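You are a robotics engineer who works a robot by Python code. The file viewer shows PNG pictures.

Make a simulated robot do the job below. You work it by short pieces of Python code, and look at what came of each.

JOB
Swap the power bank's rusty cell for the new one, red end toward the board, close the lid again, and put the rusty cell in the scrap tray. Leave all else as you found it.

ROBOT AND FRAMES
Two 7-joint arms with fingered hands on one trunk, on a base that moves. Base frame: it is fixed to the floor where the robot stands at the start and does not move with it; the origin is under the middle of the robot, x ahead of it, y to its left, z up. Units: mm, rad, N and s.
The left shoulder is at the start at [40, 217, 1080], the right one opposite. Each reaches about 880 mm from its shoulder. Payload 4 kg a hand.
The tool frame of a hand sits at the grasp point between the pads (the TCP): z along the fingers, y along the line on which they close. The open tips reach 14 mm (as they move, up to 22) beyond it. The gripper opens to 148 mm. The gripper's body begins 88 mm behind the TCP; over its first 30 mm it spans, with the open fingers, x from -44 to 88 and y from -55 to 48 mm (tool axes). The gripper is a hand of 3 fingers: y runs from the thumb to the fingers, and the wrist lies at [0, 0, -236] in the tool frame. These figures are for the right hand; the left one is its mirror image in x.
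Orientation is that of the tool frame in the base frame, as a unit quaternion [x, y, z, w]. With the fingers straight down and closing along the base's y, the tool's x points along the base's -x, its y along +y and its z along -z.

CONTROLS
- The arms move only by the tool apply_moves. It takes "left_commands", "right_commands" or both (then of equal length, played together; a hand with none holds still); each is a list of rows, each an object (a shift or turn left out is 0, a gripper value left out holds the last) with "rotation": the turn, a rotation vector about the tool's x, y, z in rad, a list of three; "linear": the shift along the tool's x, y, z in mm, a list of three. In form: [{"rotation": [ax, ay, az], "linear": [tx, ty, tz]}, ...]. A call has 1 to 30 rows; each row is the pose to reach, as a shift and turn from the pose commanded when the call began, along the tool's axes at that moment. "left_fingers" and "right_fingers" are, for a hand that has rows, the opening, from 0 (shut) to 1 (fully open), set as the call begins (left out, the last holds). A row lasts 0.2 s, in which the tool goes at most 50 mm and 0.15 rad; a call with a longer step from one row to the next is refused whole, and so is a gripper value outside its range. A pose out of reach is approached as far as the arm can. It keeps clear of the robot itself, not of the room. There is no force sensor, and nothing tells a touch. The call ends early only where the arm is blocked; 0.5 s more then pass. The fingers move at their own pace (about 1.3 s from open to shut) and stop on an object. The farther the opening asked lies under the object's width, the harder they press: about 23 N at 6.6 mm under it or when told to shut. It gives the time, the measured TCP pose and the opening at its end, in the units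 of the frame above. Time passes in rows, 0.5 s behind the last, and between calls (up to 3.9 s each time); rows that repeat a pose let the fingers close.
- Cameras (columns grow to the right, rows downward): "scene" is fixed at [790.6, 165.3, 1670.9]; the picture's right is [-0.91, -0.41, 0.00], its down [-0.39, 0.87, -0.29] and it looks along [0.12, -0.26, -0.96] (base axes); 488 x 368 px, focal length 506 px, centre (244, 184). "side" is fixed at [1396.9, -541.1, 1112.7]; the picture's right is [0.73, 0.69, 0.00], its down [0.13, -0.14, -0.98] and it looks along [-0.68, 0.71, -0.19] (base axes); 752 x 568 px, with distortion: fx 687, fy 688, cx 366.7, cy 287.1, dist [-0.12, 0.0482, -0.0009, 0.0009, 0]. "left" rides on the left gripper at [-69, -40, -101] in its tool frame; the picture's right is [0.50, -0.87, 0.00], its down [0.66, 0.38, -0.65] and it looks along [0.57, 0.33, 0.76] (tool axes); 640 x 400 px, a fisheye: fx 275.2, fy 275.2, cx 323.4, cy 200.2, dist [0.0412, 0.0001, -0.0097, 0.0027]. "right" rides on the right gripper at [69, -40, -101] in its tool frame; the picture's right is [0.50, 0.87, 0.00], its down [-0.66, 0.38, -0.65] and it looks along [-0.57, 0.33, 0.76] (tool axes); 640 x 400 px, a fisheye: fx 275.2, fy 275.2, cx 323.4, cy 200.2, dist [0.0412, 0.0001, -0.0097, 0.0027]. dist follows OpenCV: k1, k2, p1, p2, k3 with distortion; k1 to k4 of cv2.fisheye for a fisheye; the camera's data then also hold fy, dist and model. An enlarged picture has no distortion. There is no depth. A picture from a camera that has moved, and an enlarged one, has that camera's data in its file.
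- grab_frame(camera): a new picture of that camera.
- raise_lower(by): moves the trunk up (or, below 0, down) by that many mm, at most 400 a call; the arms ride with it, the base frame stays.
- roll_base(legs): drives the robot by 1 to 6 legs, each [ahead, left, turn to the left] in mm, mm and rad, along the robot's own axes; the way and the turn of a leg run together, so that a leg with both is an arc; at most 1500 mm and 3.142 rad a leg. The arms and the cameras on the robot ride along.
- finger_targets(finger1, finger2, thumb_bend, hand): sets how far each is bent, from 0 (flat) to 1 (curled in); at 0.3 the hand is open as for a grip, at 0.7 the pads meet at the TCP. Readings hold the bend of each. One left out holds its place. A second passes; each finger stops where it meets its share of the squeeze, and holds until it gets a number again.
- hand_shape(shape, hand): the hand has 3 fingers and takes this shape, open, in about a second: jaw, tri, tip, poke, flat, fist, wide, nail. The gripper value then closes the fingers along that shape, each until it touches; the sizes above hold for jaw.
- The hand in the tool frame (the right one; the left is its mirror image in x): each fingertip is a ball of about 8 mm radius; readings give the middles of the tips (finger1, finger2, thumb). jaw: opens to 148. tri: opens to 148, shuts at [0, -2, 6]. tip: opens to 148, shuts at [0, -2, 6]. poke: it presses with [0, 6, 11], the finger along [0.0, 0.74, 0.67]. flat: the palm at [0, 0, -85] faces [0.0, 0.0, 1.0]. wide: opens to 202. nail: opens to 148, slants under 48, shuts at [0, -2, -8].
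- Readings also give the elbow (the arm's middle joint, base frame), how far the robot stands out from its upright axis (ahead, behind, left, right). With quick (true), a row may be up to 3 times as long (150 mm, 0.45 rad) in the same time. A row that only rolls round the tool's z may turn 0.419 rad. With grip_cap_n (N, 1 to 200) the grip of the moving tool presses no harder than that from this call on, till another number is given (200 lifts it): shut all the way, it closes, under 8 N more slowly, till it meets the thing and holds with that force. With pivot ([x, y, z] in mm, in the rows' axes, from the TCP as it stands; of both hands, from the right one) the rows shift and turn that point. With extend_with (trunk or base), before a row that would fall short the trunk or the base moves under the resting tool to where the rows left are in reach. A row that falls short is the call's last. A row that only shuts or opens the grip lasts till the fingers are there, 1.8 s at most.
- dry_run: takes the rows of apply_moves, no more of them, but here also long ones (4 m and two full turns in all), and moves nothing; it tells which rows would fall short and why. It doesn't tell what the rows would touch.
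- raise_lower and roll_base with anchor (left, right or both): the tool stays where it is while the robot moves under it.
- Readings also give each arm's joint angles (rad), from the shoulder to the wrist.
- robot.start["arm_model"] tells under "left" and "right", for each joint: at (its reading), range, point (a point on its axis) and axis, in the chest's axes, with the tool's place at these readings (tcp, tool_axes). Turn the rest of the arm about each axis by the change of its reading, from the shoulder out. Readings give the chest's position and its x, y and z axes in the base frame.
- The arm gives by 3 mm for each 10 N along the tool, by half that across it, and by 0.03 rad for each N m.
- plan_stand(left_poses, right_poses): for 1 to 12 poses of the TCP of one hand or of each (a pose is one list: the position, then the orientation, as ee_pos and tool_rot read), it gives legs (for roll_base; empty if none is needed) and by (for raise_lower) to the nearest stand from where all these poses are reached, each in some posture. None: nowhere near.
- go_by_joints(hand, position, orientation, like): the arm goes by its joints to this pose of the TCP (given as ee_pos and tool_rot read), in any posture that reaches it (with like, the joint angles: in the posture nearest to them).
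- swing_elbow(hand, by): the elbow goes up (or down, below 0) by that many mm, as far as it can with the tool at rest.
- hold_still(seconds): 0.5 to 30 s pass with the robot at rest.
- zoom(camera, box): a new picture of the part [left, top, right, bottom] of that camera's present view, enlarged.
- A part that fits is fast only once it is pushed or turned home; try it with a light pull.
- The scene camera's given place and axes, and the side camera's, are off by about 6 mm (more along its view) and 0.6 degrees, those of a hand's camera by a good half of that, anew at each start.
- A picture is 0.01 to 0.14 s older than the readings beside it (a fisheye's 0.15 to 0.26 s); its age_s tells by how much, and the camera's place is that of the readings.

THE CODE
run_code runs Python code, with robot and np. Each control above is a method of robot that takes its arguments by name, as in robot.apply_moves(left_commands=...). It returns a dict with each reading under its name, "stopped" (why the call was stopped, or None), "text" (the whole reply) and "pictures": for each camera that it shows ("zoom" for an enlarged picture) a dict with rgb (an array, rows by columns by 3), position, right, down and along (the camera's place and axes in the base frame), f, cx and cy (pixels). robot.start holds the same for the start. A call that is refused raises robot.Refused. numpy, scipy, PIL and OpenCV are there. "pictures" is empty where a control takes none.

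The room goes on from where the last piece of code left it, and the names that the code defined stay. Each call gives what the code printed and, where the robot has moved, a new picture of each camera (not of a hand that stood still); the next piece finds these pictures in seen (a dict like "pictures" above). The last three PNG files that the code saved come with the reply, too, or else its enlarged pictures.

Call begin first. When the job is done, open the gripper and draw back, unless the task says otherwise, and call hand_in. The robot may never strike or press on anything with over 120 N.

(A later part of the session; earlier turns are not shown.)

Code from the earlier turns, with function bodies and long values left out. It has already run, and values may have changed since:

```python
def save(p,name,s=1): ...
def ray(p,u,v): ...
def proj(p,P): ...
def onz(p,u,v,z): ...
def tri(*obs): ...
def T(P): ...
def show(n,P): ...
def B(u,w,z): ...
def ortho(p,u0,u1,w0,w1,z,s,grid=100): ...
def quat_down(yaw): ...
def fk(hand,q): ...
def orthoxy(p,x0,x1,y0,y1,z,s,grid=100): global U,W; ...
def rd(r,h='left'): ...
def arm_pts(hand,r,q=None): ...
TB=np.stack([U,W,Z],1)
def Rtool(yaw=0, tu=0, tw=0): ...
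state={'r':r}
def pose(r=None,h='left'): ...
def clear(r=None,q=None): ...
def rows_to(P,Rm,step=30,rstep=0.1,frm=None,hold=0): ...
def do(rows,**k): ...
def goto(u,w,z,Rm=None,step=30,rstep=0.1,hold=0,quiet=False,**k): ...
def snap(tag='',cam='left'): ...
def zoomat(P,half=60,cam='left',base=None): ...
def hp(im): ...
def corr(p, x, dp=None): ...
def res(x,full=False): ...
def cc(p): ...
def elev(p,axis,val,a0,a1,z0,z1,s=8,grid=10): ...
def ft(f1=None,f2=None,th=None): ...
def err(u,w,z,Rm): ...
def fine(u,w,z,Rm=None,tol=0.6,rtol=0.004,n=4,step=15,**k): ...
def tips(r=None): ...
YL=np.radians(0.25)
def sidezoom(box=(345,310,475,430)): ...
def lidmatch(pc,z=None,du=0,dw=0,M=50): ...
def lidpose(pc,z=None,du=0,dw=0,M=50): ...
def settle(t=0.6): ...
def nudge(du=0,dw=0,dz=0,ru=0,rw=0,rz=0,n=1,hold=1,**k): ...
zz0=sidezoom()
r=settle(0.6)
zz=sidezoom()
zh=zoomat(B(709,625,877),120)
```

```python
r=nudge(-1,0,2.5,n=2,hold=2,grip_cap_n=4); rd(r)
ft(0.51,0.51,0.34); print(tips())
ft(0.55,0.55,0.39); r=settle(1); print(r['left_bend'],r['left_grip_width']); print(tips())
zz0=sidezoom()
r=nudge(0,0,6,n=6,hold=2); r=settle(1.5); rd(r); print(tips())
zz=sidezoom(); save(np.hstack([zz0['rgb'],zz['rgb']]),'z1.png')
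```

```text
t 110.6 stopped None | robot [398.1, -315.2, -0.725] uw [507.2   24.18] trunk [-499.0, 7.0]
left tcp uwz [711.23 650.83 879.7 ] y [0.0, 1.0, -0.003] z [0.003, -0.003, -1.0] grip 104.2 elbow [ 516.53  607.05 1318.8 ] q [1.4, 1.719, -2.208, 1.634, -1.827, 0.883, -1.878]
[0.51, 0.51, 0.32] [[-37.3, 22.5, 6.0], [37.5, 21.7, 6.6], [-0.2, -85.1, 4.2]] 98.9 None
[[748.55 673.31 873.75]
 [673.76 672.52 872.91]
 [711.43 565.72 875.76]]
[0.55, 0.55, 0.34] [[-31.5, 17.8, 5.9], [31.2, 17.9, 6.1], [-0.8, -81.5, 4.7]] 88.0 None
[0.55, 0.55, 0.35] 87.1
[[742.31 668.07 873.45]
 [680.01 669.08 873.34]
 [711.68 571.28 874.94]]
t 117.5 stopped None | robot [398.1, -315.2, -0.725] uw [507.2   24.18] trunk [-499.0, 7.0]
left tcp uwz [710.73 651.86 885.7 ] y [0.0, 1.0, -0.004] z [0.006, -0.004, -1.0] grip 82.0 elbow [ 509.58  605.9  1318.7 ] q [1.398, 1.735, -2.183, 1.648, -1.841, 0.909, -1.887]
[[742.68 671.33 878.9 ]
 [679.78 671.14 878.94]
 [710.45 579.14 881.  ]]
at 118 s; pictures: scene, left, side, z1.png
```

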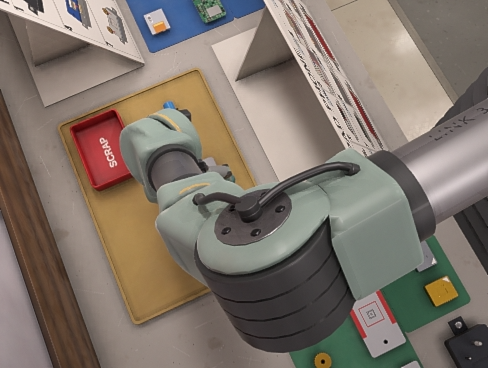

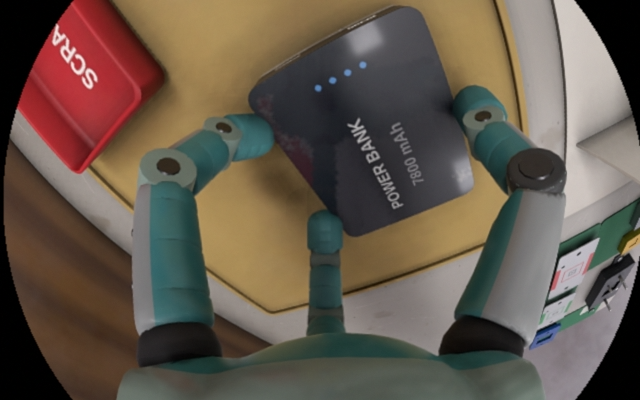

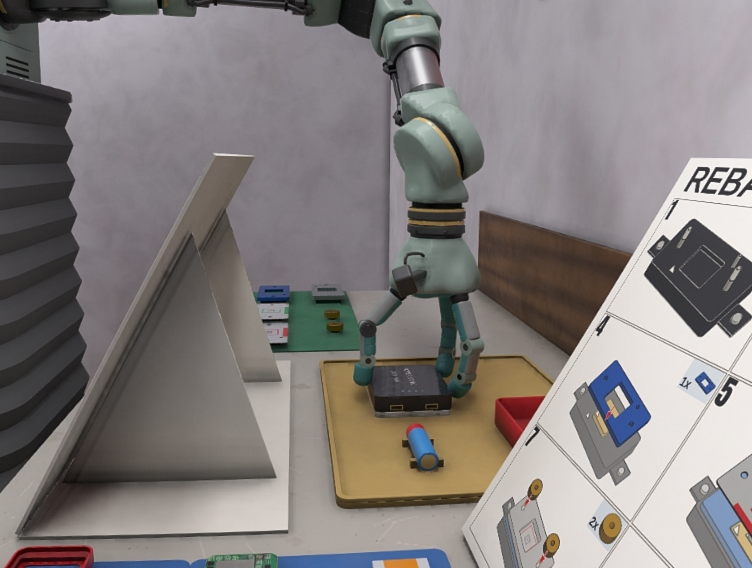

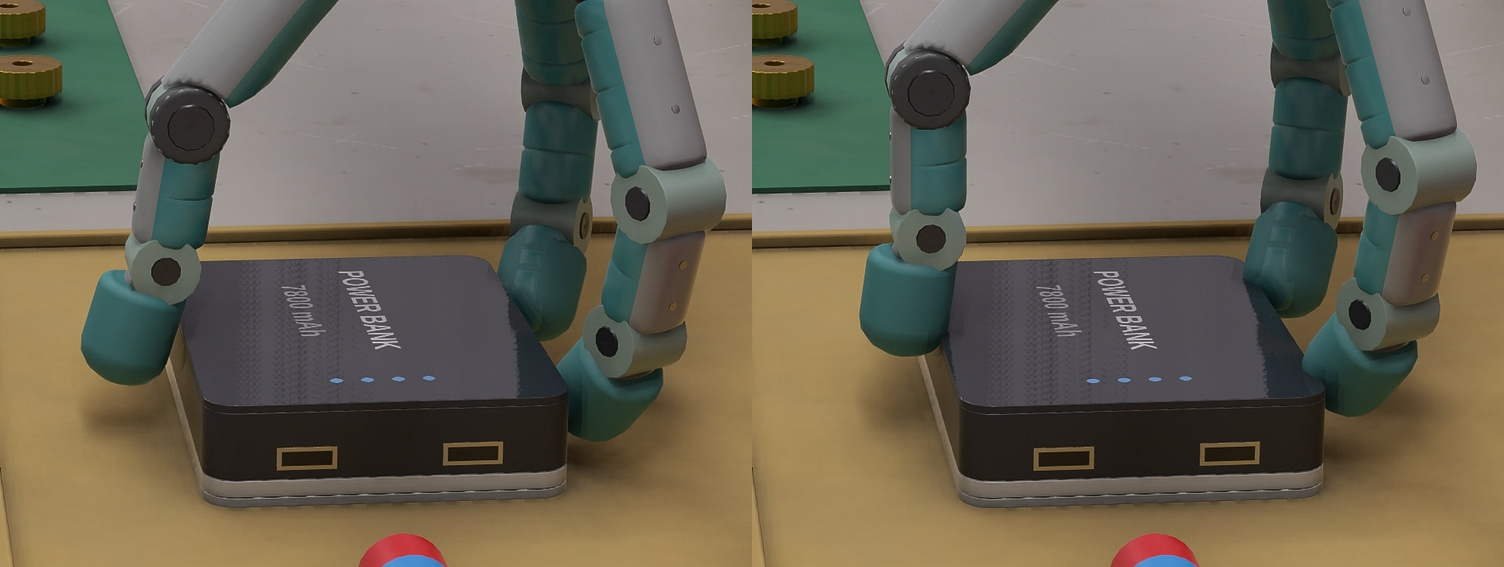

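```python
ft(0.48,0.48,0.3); r=settle(0.6)
zh=zoomat(B(709,625,877),120); lp=lidpose(cc(zh)); print(lp)
r=goto(lp[0][0],lp[0][1]+27,877.5,Rtool(YL+lp[0][3]/1000),step=3,hold=2); r=settle(0.6); print(tips())
ft(0.5,0.5,0.365); r=settle(3); print(r['left_bend'],tips())
ft(0.56,0.56,0.41); r=settle(4); print(r['left_bend'],r['left_grip_width']); print(tips())
zz0=sidezoom(); save(zz0,'z1.png')
zh=zoomat(B(709,625,877),120); lp=lidpose(cc(zh)); print(lp)
```

```text
[0.5, 0.5, 0.36] [[-38.9, 22.5, 6.7], [37.8, 23.3, 6.9], [-0.1, -74.2, 6.6]] 89.9 None
(array([710.8 , 622.76, 877.39,  -7.11]), 5, 0.05)
t 121.2 stopped None | robot [398.1, -315.2, -0.725] uw [507.2   24.18] trunk [-499.0, 7.0]
left tcp uwz [710.91 650.29 875.9 ] y [-0.002, 1.0, 0.001] z [-0.003, 0.001, -1.0] grip 97.1 elbow [ 518.09  607.09 1319.2 ] q [1.388, 1.712, -2.206, 1.644, -1.847, 0.874, -1.848]
clear [206, 190, 194]
[[752.55 674.   870.32]
 [669.55 674.   870.37]
 [711.6  567.4  868.64]]
[0.5, 0.5, 0.33] [[-38.3, 21.9, 5.9], [38.0, 23.3, 5.7], [0.2, -85.4, 4.4]] 99.6 None
[0.5, 0.5, 0.33] [[749.22 672.22 870.01]
 [672.92 673.44 870.27]
 [710.97 564.82 871.34]]
[0.54, 0.53, 0.36] [[-32.9, 19.1, 6.2], [33.6, 19.8, 6.2], [-0.1, -77.4, 6.0]] 86.6 None
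[0.54, 0.53, 0.39] 82.9
[[743.72 670.32 869.63]
 [678.32 670.86 869.92]
 [711.14 578.03 871.03]]
(array([711.17, 622.47, 878.1 , -14.67]), 5, 0.07)
at 131 s; pictures: scene, left, side, z1.png
```

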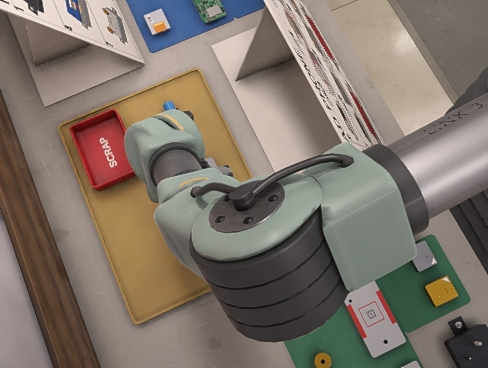

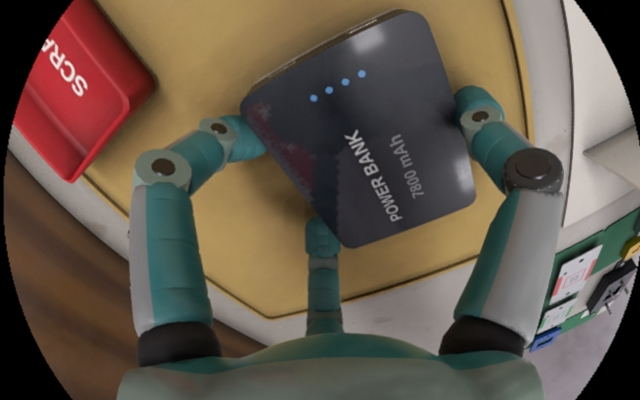

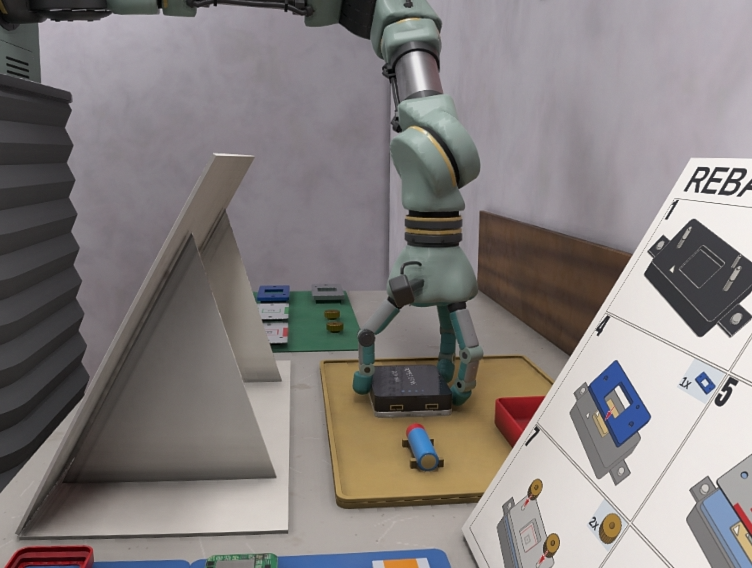

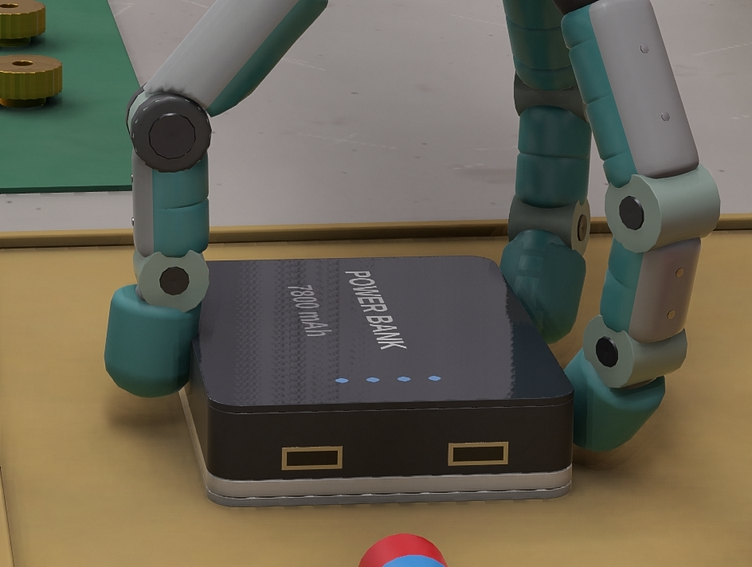

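```python
r=nudge(0,0,6,n=6,hold=2); r=settle(1.5); rd(r); print(tips())
zz0=sidezoom()
r=settle(4)
zz=sidezoom(); save(np.hstack([zz0['rgb'],zz['rgb']]),'z1.png')
```

```text
t 134.3 stopped None | robot [398.1, -315.2, -0.725] uw [507.2   24.18] trunk [-499.0, 7.0]
left tcp uwz [710.05 649.14 882.  ] y [-0.002, 1.0, 0.002] z [-0.001, 0.002, -1.0] grip 83.1 elbow [ 513.6   607.68 1318.6 ] q [1.386, 1.728, -2.183, 1.66, -1.864, 0.902, -1.852]
[[742.2  670.43 876.52]
 [676.6  671.27 876.66]
 [711.22 577.36 875.56]]
at 138 s; pictures: scene, left, side, z1.png
```

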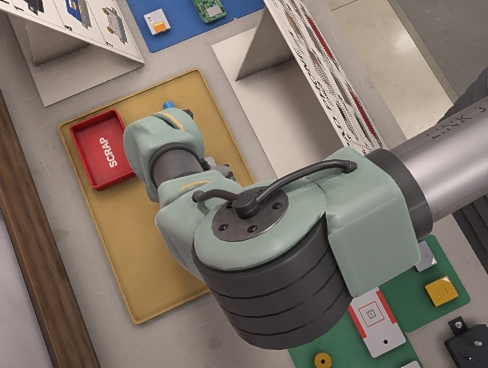

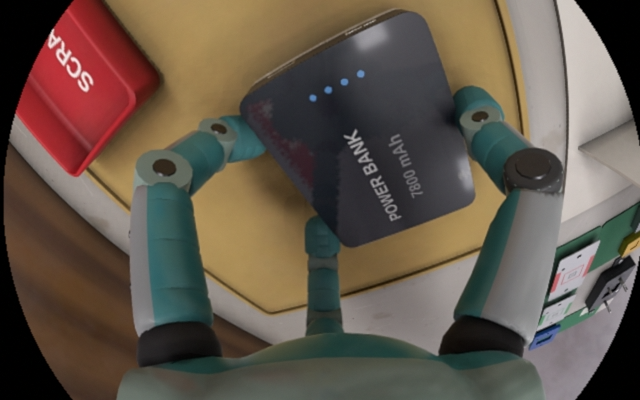

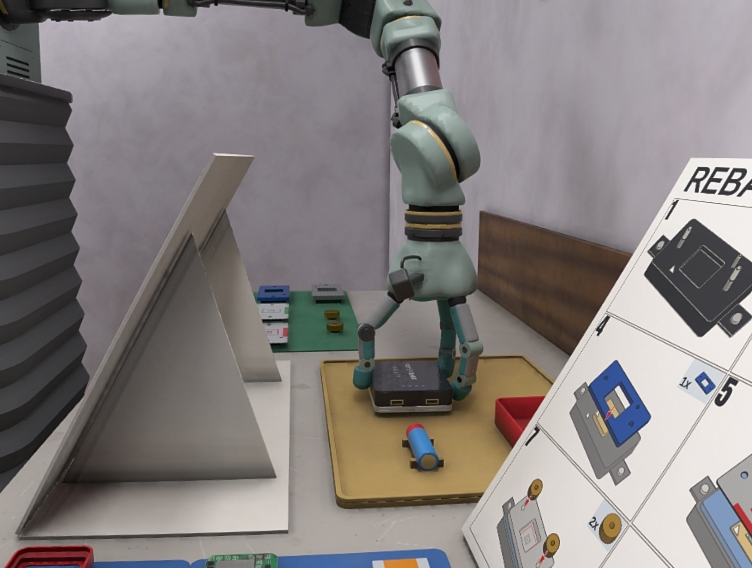

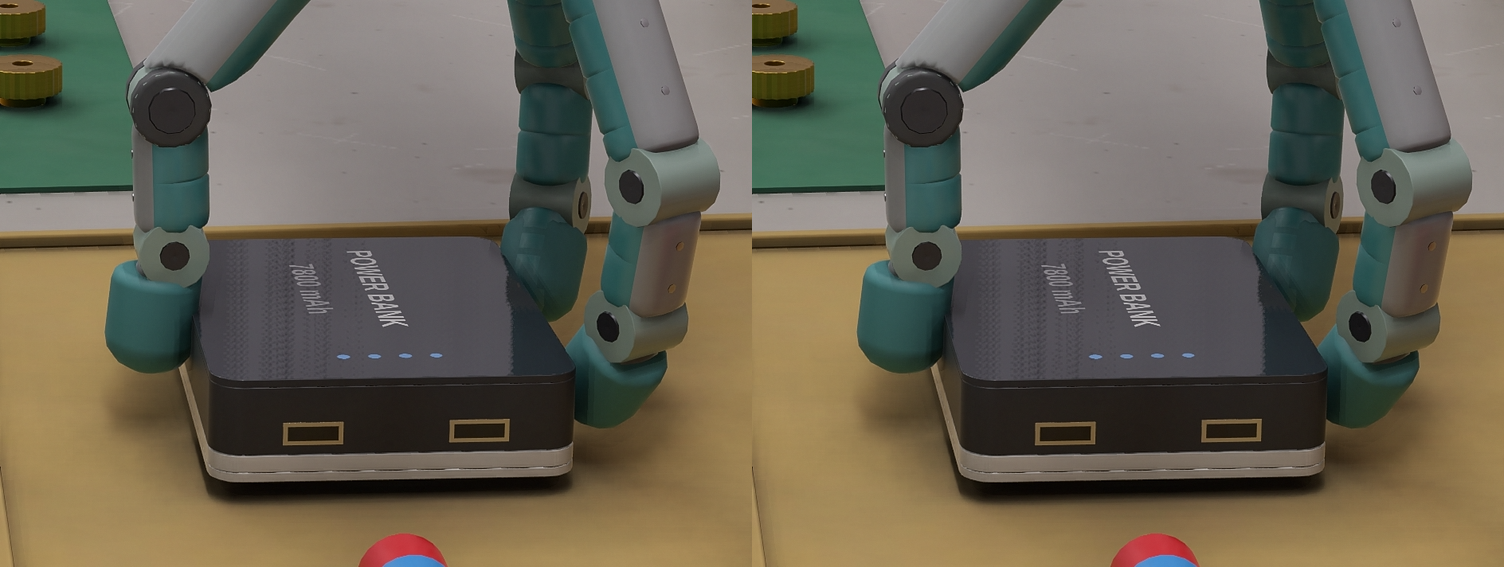

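```python
za=sidezoom((362,385,462,425))
r=nudge(0,0,5,n=5,hold=2); r=settle(1); rd(r)
zb=sidezoom((362,385,462,425))
g=lambda im:(255*(im/255.)**0.55).astype(np.uint8)
save(np.vstack([g(za['rgb'])[100:470],g(zb['rgb'])[100:470]]),'z1.png',1.5)
zz=sidezoom(); save(zz,'z2.png')
```

```text
t 140.8 stopped None | robot [398.1, -315.2, -0.725] uw [507.2   24.18] trunk [-499.0, 7.0]
left tcp uwz [710.26 649.06 888.1 ] y [-0.002, 1.0, 0.0] z [0.0, 0.0, -1.0] grip 80.7 elbow [ 510.5   605.91 1321.8 ] q [1.386, 1.738, -2.162, 1.667, -1.869, 0.929, -1.866]
at 141 s; pictures: scene, left, side, z1.png, z2.png
```

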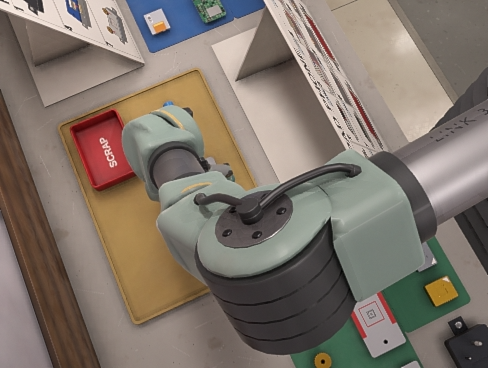

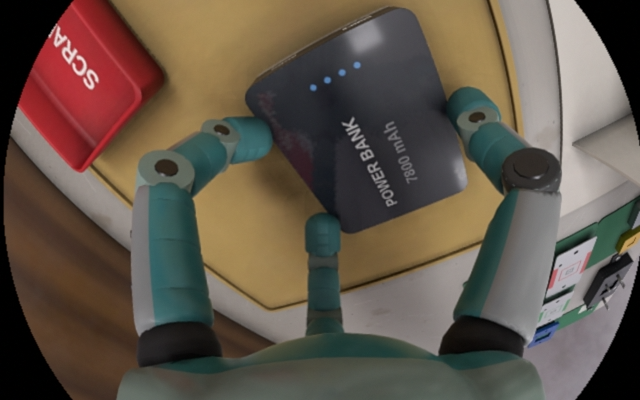

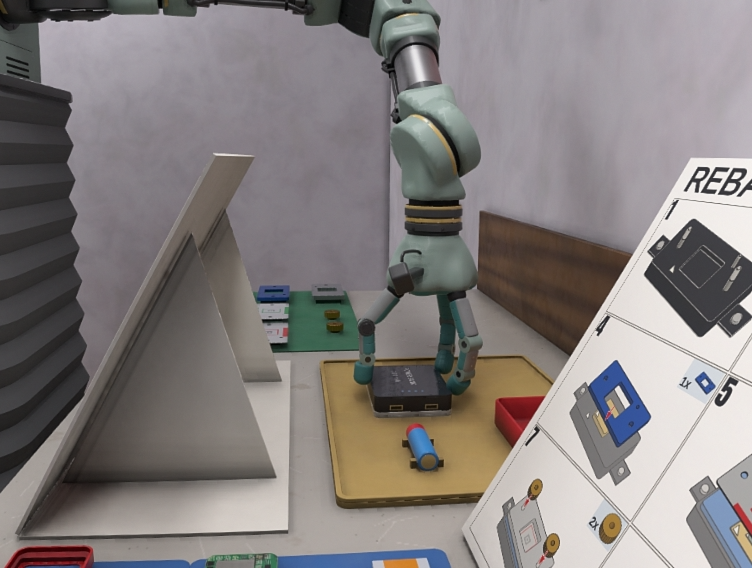

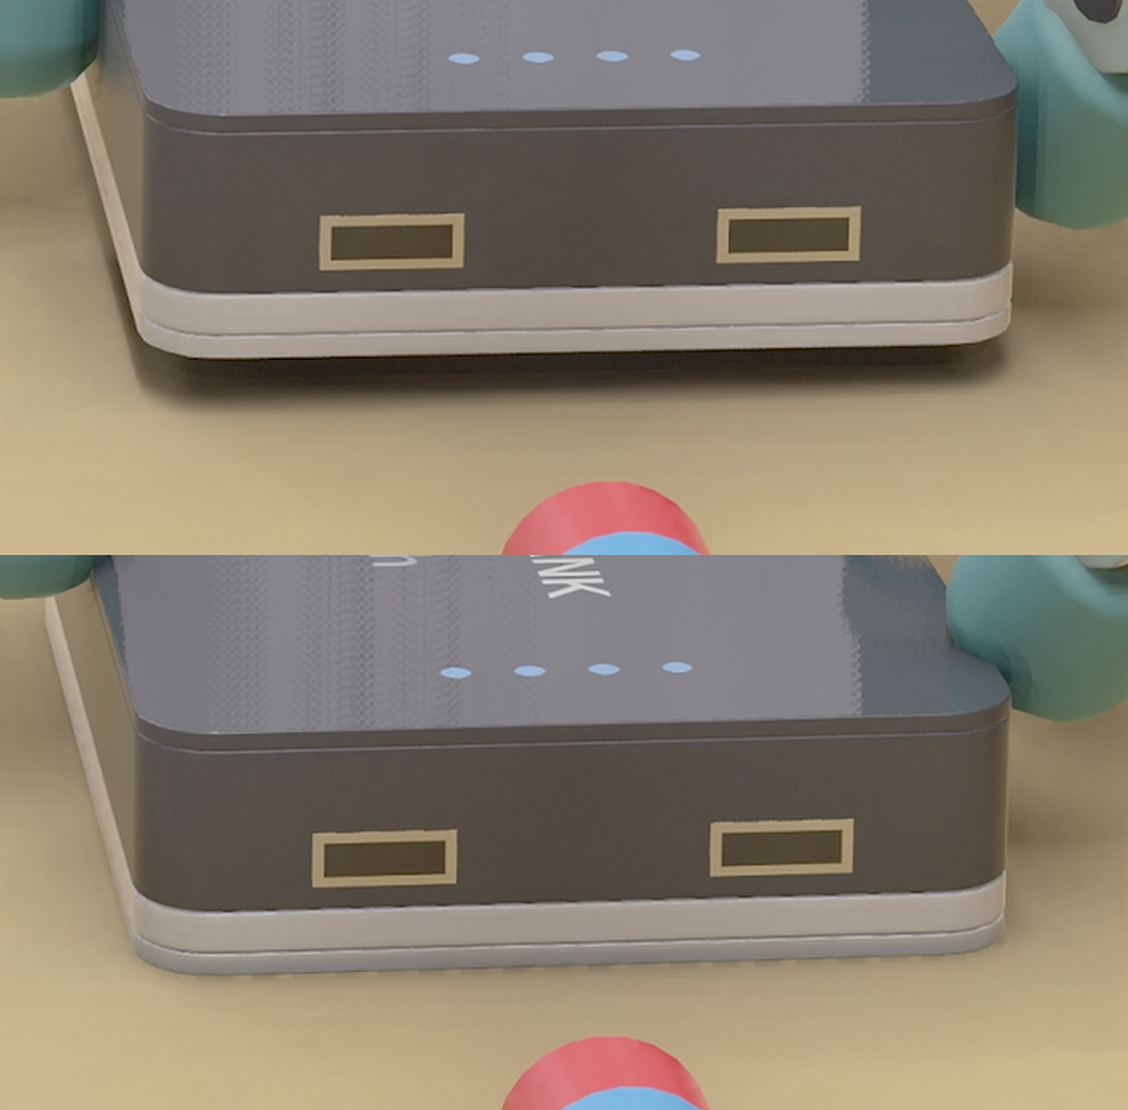

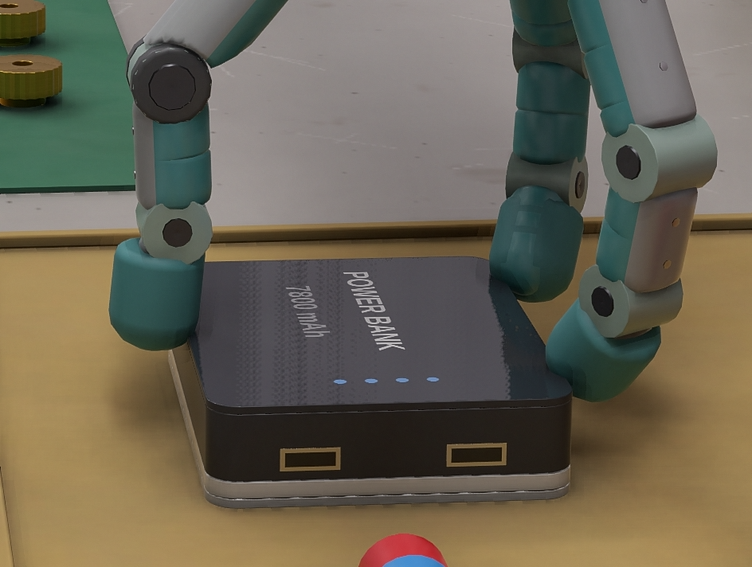

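```python
r=nudge(0,0,12,n=2,hold=0,grip_cap_n=200)
r=robot.hand_shape(shape='jaw',hand='left'); state['r']=r
r=goto(709,630,940,hold=2); settle()
zh=zoomat(B(709,625,877),100); lp=lidpose(cc(zh)); print(lp)
cellv=[]
for (u,w,z,yaw) in [(850,620,940,0),(810,640,930,0),(860,610,940,90),(890,600,940,150)]:
    r=goto(u,w,z,Rtool(np.radians(yaw)),hold=2,quiet=True); settle(); print(T(r['left_ee_pos']),r['left_joint angles'],clear())
    cellv.append(zoomat(B(862,614,862),60))
save(np.vstack([np.hstack([ortho(cc(c),815,915,585,645,862,7,10) for c in cellv[i:i+2]]) for i in (0,2)]),'z1.png')
```

```text
t 143.8 stopped None | robot [398.1, -315.2, -0.725] uw [507.2   24.18] trunk [-499.0, 7.0]
left tcp uwz [707.63 629.25 941.  ] y [-0.002, 1.0, 0.001] z [-0.003, 0.001, -1.0] grip 148.0 elbow [ 475.92  602.95 1335.6 ] q [1.351, 1.854, -1.957, 1.838, -1.997, 1.147, -1.866]
clear [220, 186, 176]
(array([711.67, 623.65, 877.14, -13.81]), 5, 0.02)
[851.01 620.96 937.9 ] [1.358, 1.497, -1.868, 1.541, -1.911, 1.241, -1.869] [201, 177, 167]
[810.41 640.88 930.1 ] [1.312, 1.585, -1.876, 1.578, -1.904, 1.182, -1.888] [205, 192, 186]
[859.66 609.53 941.2 ] [1.264, 1.484, -1.74, 1.564, -1.95, 1.29, -0.269] [199, 168, 156]
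[889.6  599.55 940.8 ] [1.206, 1.412, -1.648, 1.511, -1.979, 1.33, 0.796] [192, 157, 145]
at 156 s; pictures: scene, left, side, z1.png
```

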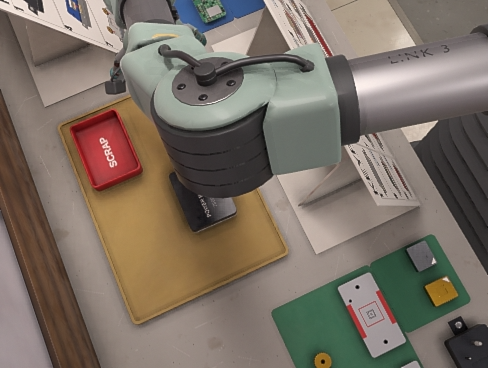

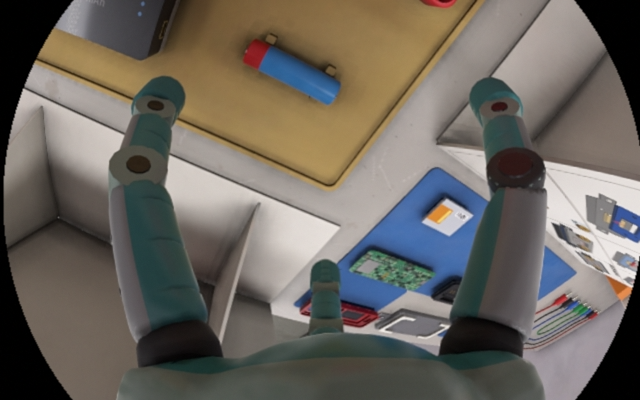

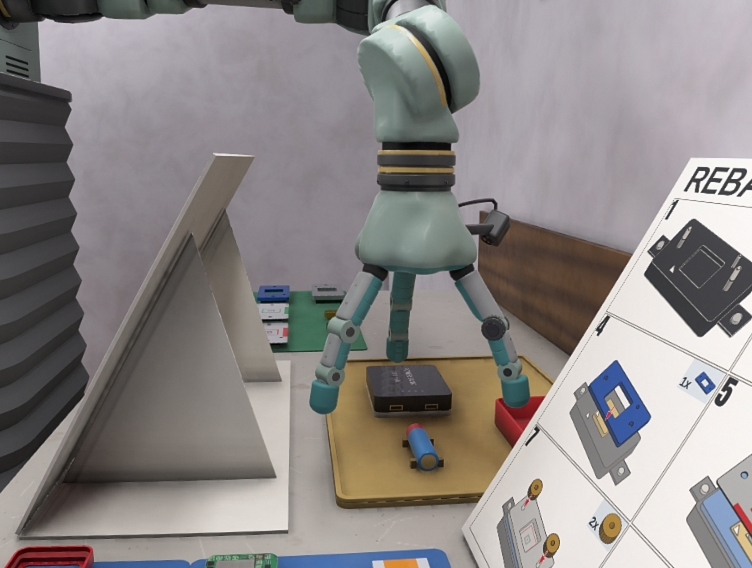

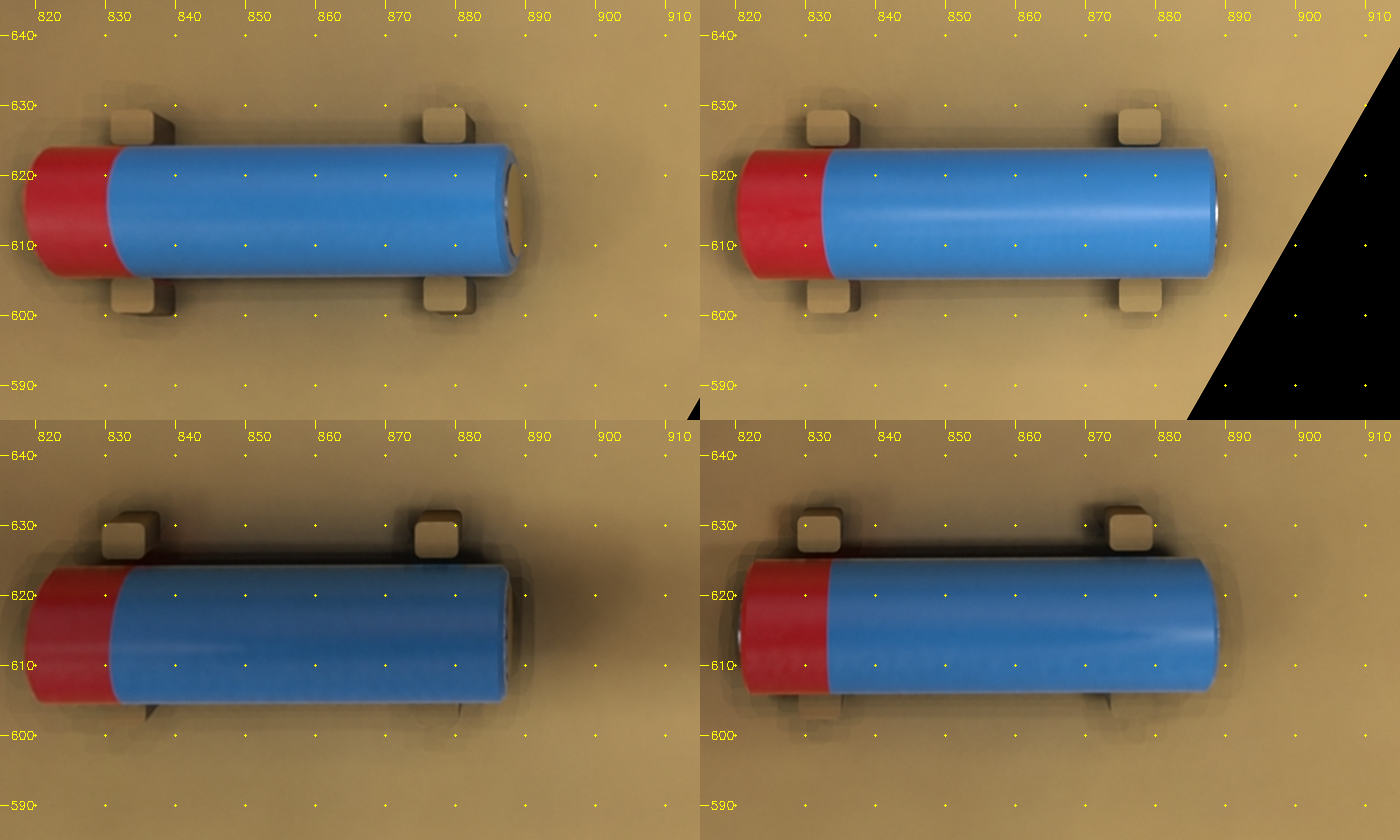

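```python
rimv=[]
for (u,w,z,yaw) in [(760,610,950,90),(700,600,940,110),(700,600,940,0)]:
    r=goto(u,w,z,Rtool(np.radians(yaw)),hold=2,quiet=True); settle(); print(T(r['left_ee_pos']),r['left_joint angles'],clear())
    rimv.append(zoomat(B(715,550,855),70))
save(np.vstack([ortho(cc(c),640,790,515,565,856.5,7,10) for c in rimv]),'z1.png')
save(rimv[1],'z2.png',1.5)
save(sidezoom((315,460,395,520)),'z3.png')
```

```text
[761.54 610.05 950.1 ] [1.124, 1.738, -1.693, 1.838, -1.979, 1.178, -0.197] [216, 170, 155]
[697.72 599.24 939.8 ] [1.096, 1.861, -1.799, 1.965, -2.004, 1.035, 0.218] [229, 158, 146]
[700.66 599.82 938.9 ] [0.833, 1.848, -1.6, 1.963, -1.948, 0.949, -1.648] [233, 158, 146]
at 167 s; pictures: scene, left, side, z1.png, z2.png, z3.png
```

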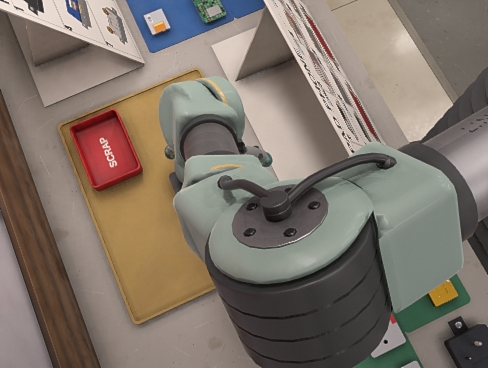

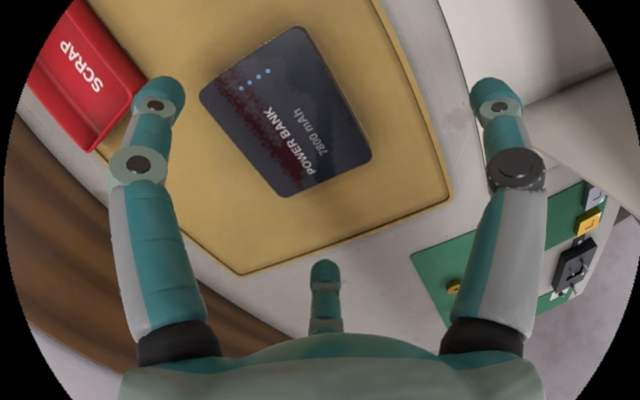

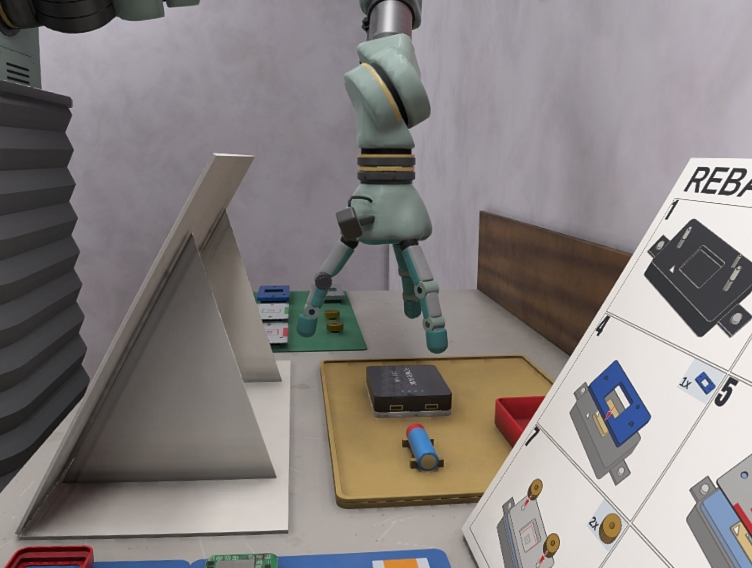

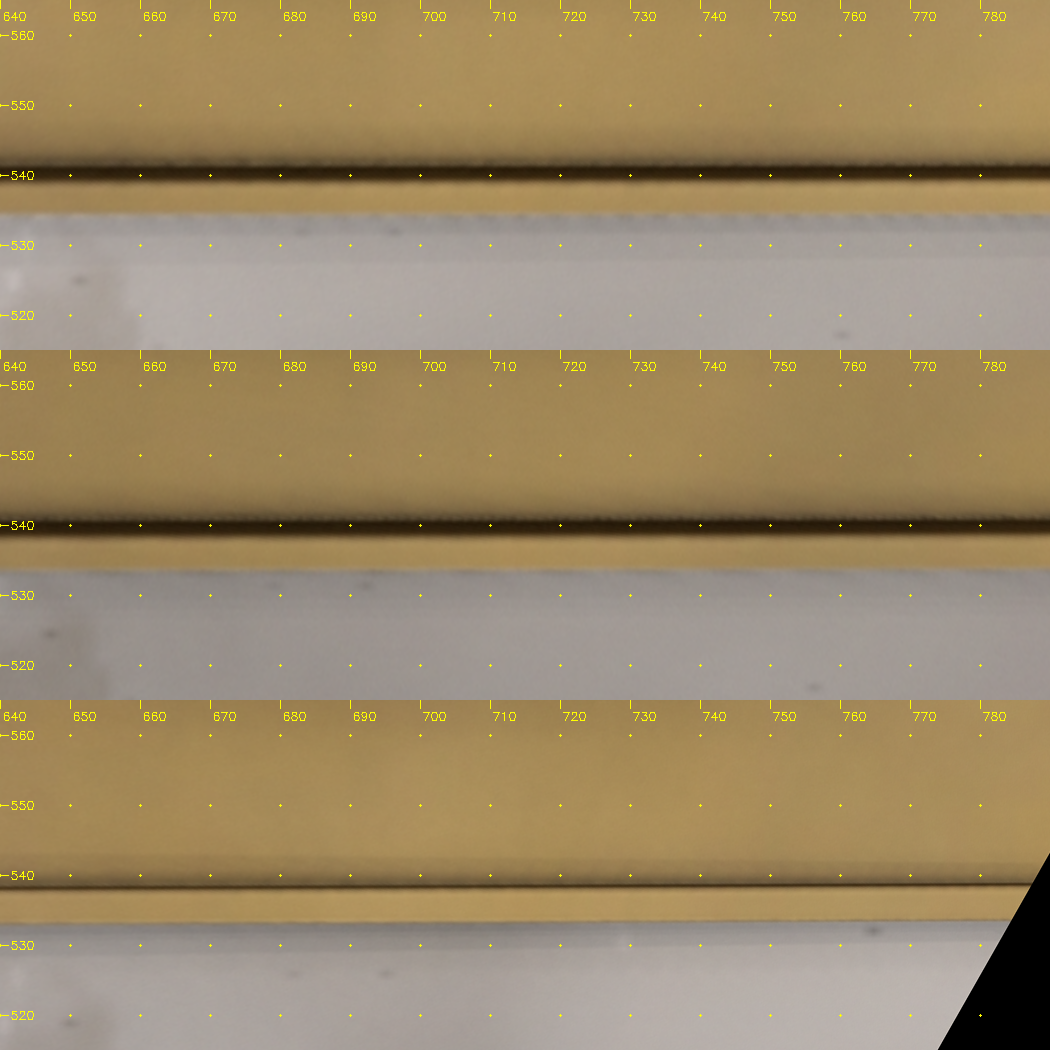

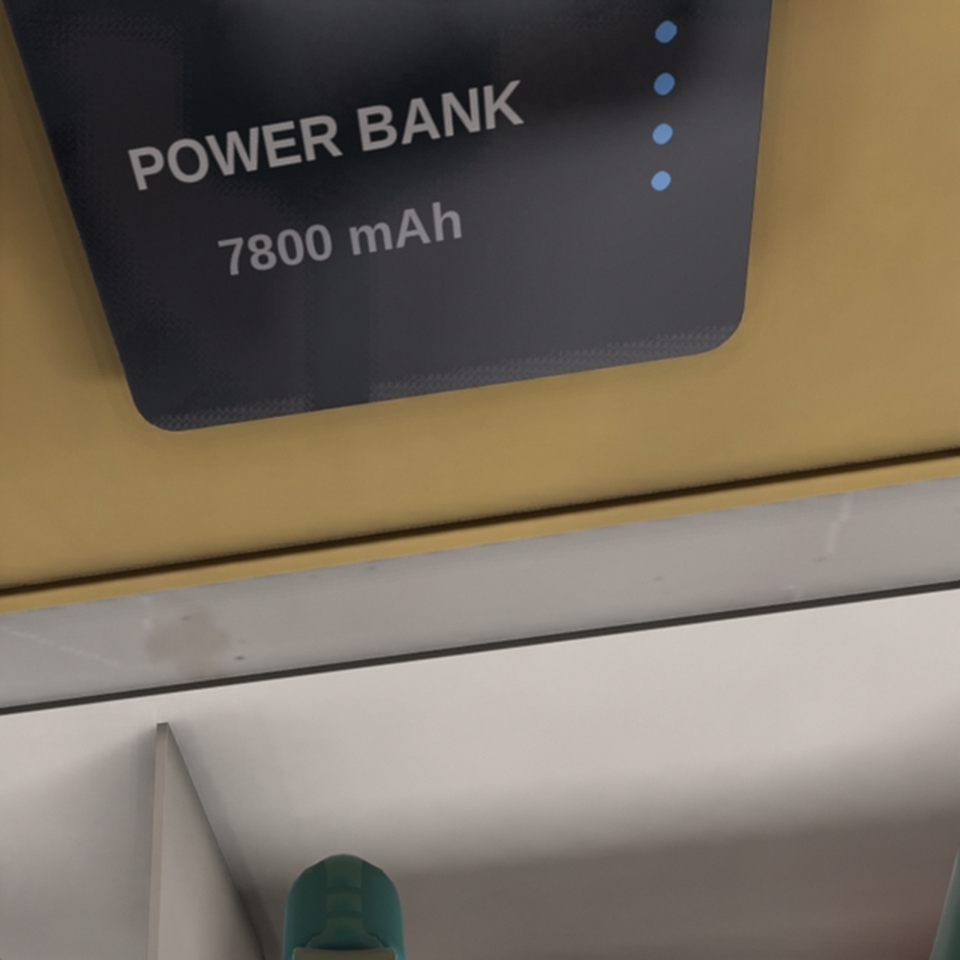

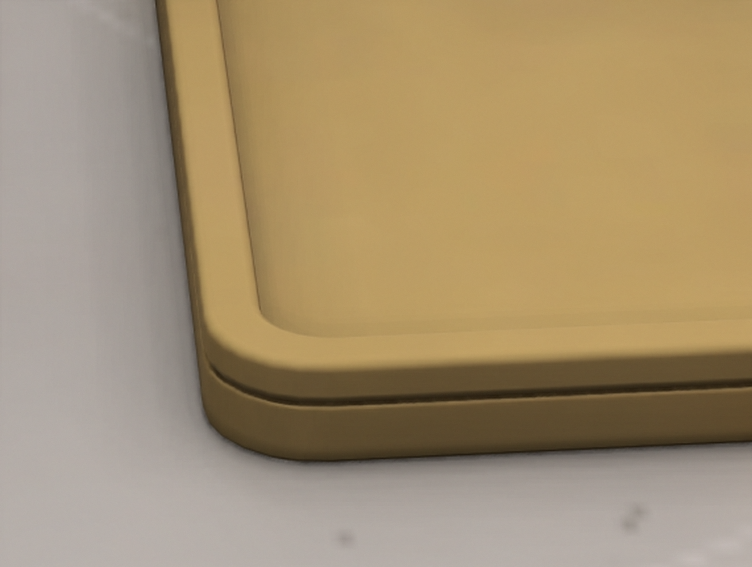

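```python
r=robot.swing_elbow(hand='left',by=-60); state['r']=r; rd(r); print(clear())
ft(0.45,0.45,0.28)
r=goto(711,650,905,Rtool(YL-0.014),hold=2,quiet=True); settle()
zh=zoomat(B(709,625,877),110); lp=lidpose(cc(zh)); print(lp)
def grab_lid(lp,ztip=869.0,dw=27.5):
    yaw=YL+lp[3]/1000; Rm=Rtool(yaw)
    u=lp[0]-dw*np.sin(yaw); w=lp[1]+dw*np.cos(yaw); zt=ztip+6
    goto(u,w,zt+10,Rm,step=8,hold=2,quiet=True); settle()
    goto(u,w,zt,Rm,step=4,hold=2,quiet=True); settle()
    e,a=err(u,w,zt,Rm); print('err',e,a*1000)
    if np.abs(e).max()>1.2:
        nudge(*(-0.7*e)); settle(); print('err',err(u,w,zt,Rm)[0])
    ft(0.49,0.49,0.335); settle(0.6)
    ft(0.6,0.6,0.44); r=settle(1.2); print(r['left_bend'],r['left_fingertips']); print(tips())
grab_lid(lp[0])
zz=sidezoom((310,320,470,440)); save(zz,'z1.png')
zh=zoomat(B(709,625,877),120); lp=lidpose(cc(zh)); print(lp); rd(state['r'])
```

```text
t 168.6 stopped None | robot [398.1, -315.2, -0.725] uw [507.2   24.18] trunk [-493.0, 13.0]
left tcp uwz [700.79 599.52 939.1 ] y [-0.006, 1.0, 0.003] z [-0.003, 0.003, -1.0] grip 148.0 elbow [ 454.18  596.99 1308.  ] q [1.531, 1.913, -2.046, 1.97, -2.14, 1.295, -1.815]
[203, 155, 144]
[0.41, 0.41, 0.31] [[-53.2, 30.1, 8.4], [52.8, 30.3, 7.4], [-0.3, -84.4, 5.1]] 111.3 None
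(array([710.98, 623.52, 877.22, -14.23]), 5, 0.03)
err [ 1.44  0.42 -0.5 ] [-1.67 -7.02  3.34]
err [-1.23 -0.32 -0.6 ]
[0.49, 0.49, 0.34] [[-40.9, 24.2, 5.9], [39.4, 24.7, 5.7], [-0.5, -79.7, 5.8]] 95.3 None
[0.55, 0.55, 0.38] [[-29.9, 19.4, 8.0], [29.7, 19.3, 7.4], [0.1, -72.9, 5.9]] 81.6 None
[0.55, 0.55, 0.39] [[-29.9, 19.4, 8.0], [29.7, 19.3, 7.4], [0.1, -72.9, 5.9]]
[[739.76 671.21 866.89]
 [680.15 671.5  867.12]
 [709.14 579.11 868.78]]
(array([712.38, 624.95, 879.13, -12.54]), 5, 0.22)
t 180.6 stopped None | robot [398.1, -315.2, -0.725] uw [507.2   24.18] trunk [-494.0, 12.0]
left tcp uwz [709.68 652.   874.7 ] y [0.007, 1.0, 0.0] z [0.006, 0.0, -1.0] grip 81.6 elbow [ 511.08  602.96 1308.3 ] q [1.477, 1.74, -2.253, 1.648, -1.868, 0.918, -1.887]
at 181 s; pictures: scene, left, side, z1.png
```

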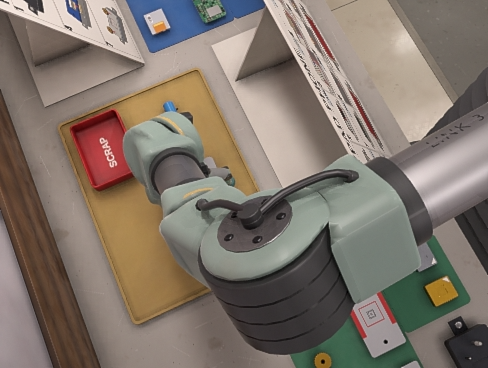

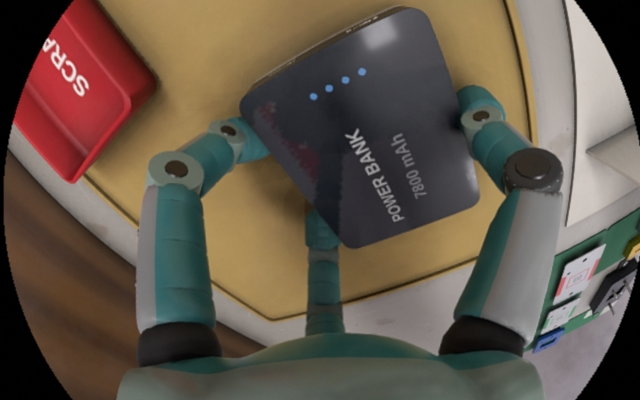

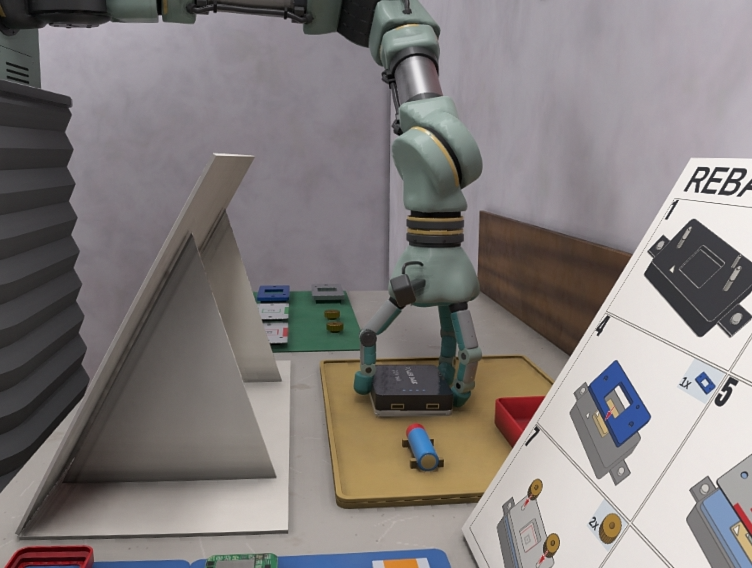

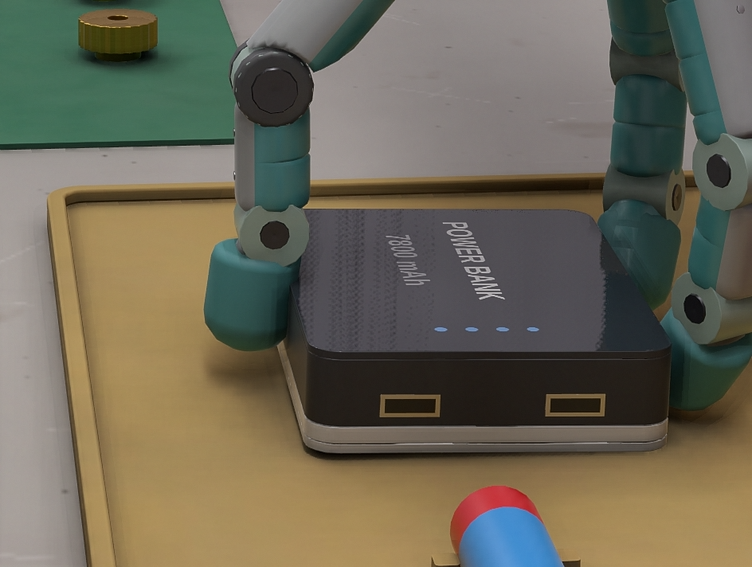

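```python
r=nudge(0,0,0,ru=0.02,rz=0.0125,n=2,hold=1)
r=nudge(-2,-41.5,0,n=12,hold=2); r=settle(); rd(r)
BX=(315,335,435,425)
zz=sidezoom(BX); save(zz,'z1.png',1.5)
zh=zoomat(B(709,583,877),120); lp=lidpose(cc(zh),dw=-42,z=878); print(lp); save(zh,'z2.png')
```

```text
t 184.9 stopped None | robot [398.2, -315.2, -0.725] uw [507.27  24.24] trunk [-494.0, 12.0]
left tcp uwz [708.18 611.28 875.3 ] y [-0.006, 1.0, 0.02] z [0.003, 0.02, -1.0] grip 81.5 elbow [ 512.29  606.14 1312.9 ] q [1.419, 1.735, -2.232, 1.812, -2.056, 0.909, -1.62]
(array([710.61, 587.03, 877.02,  -3.19]), 5, 0.07)
at 185 s; pictures: scene, left, side, z1.png, z2.png
```

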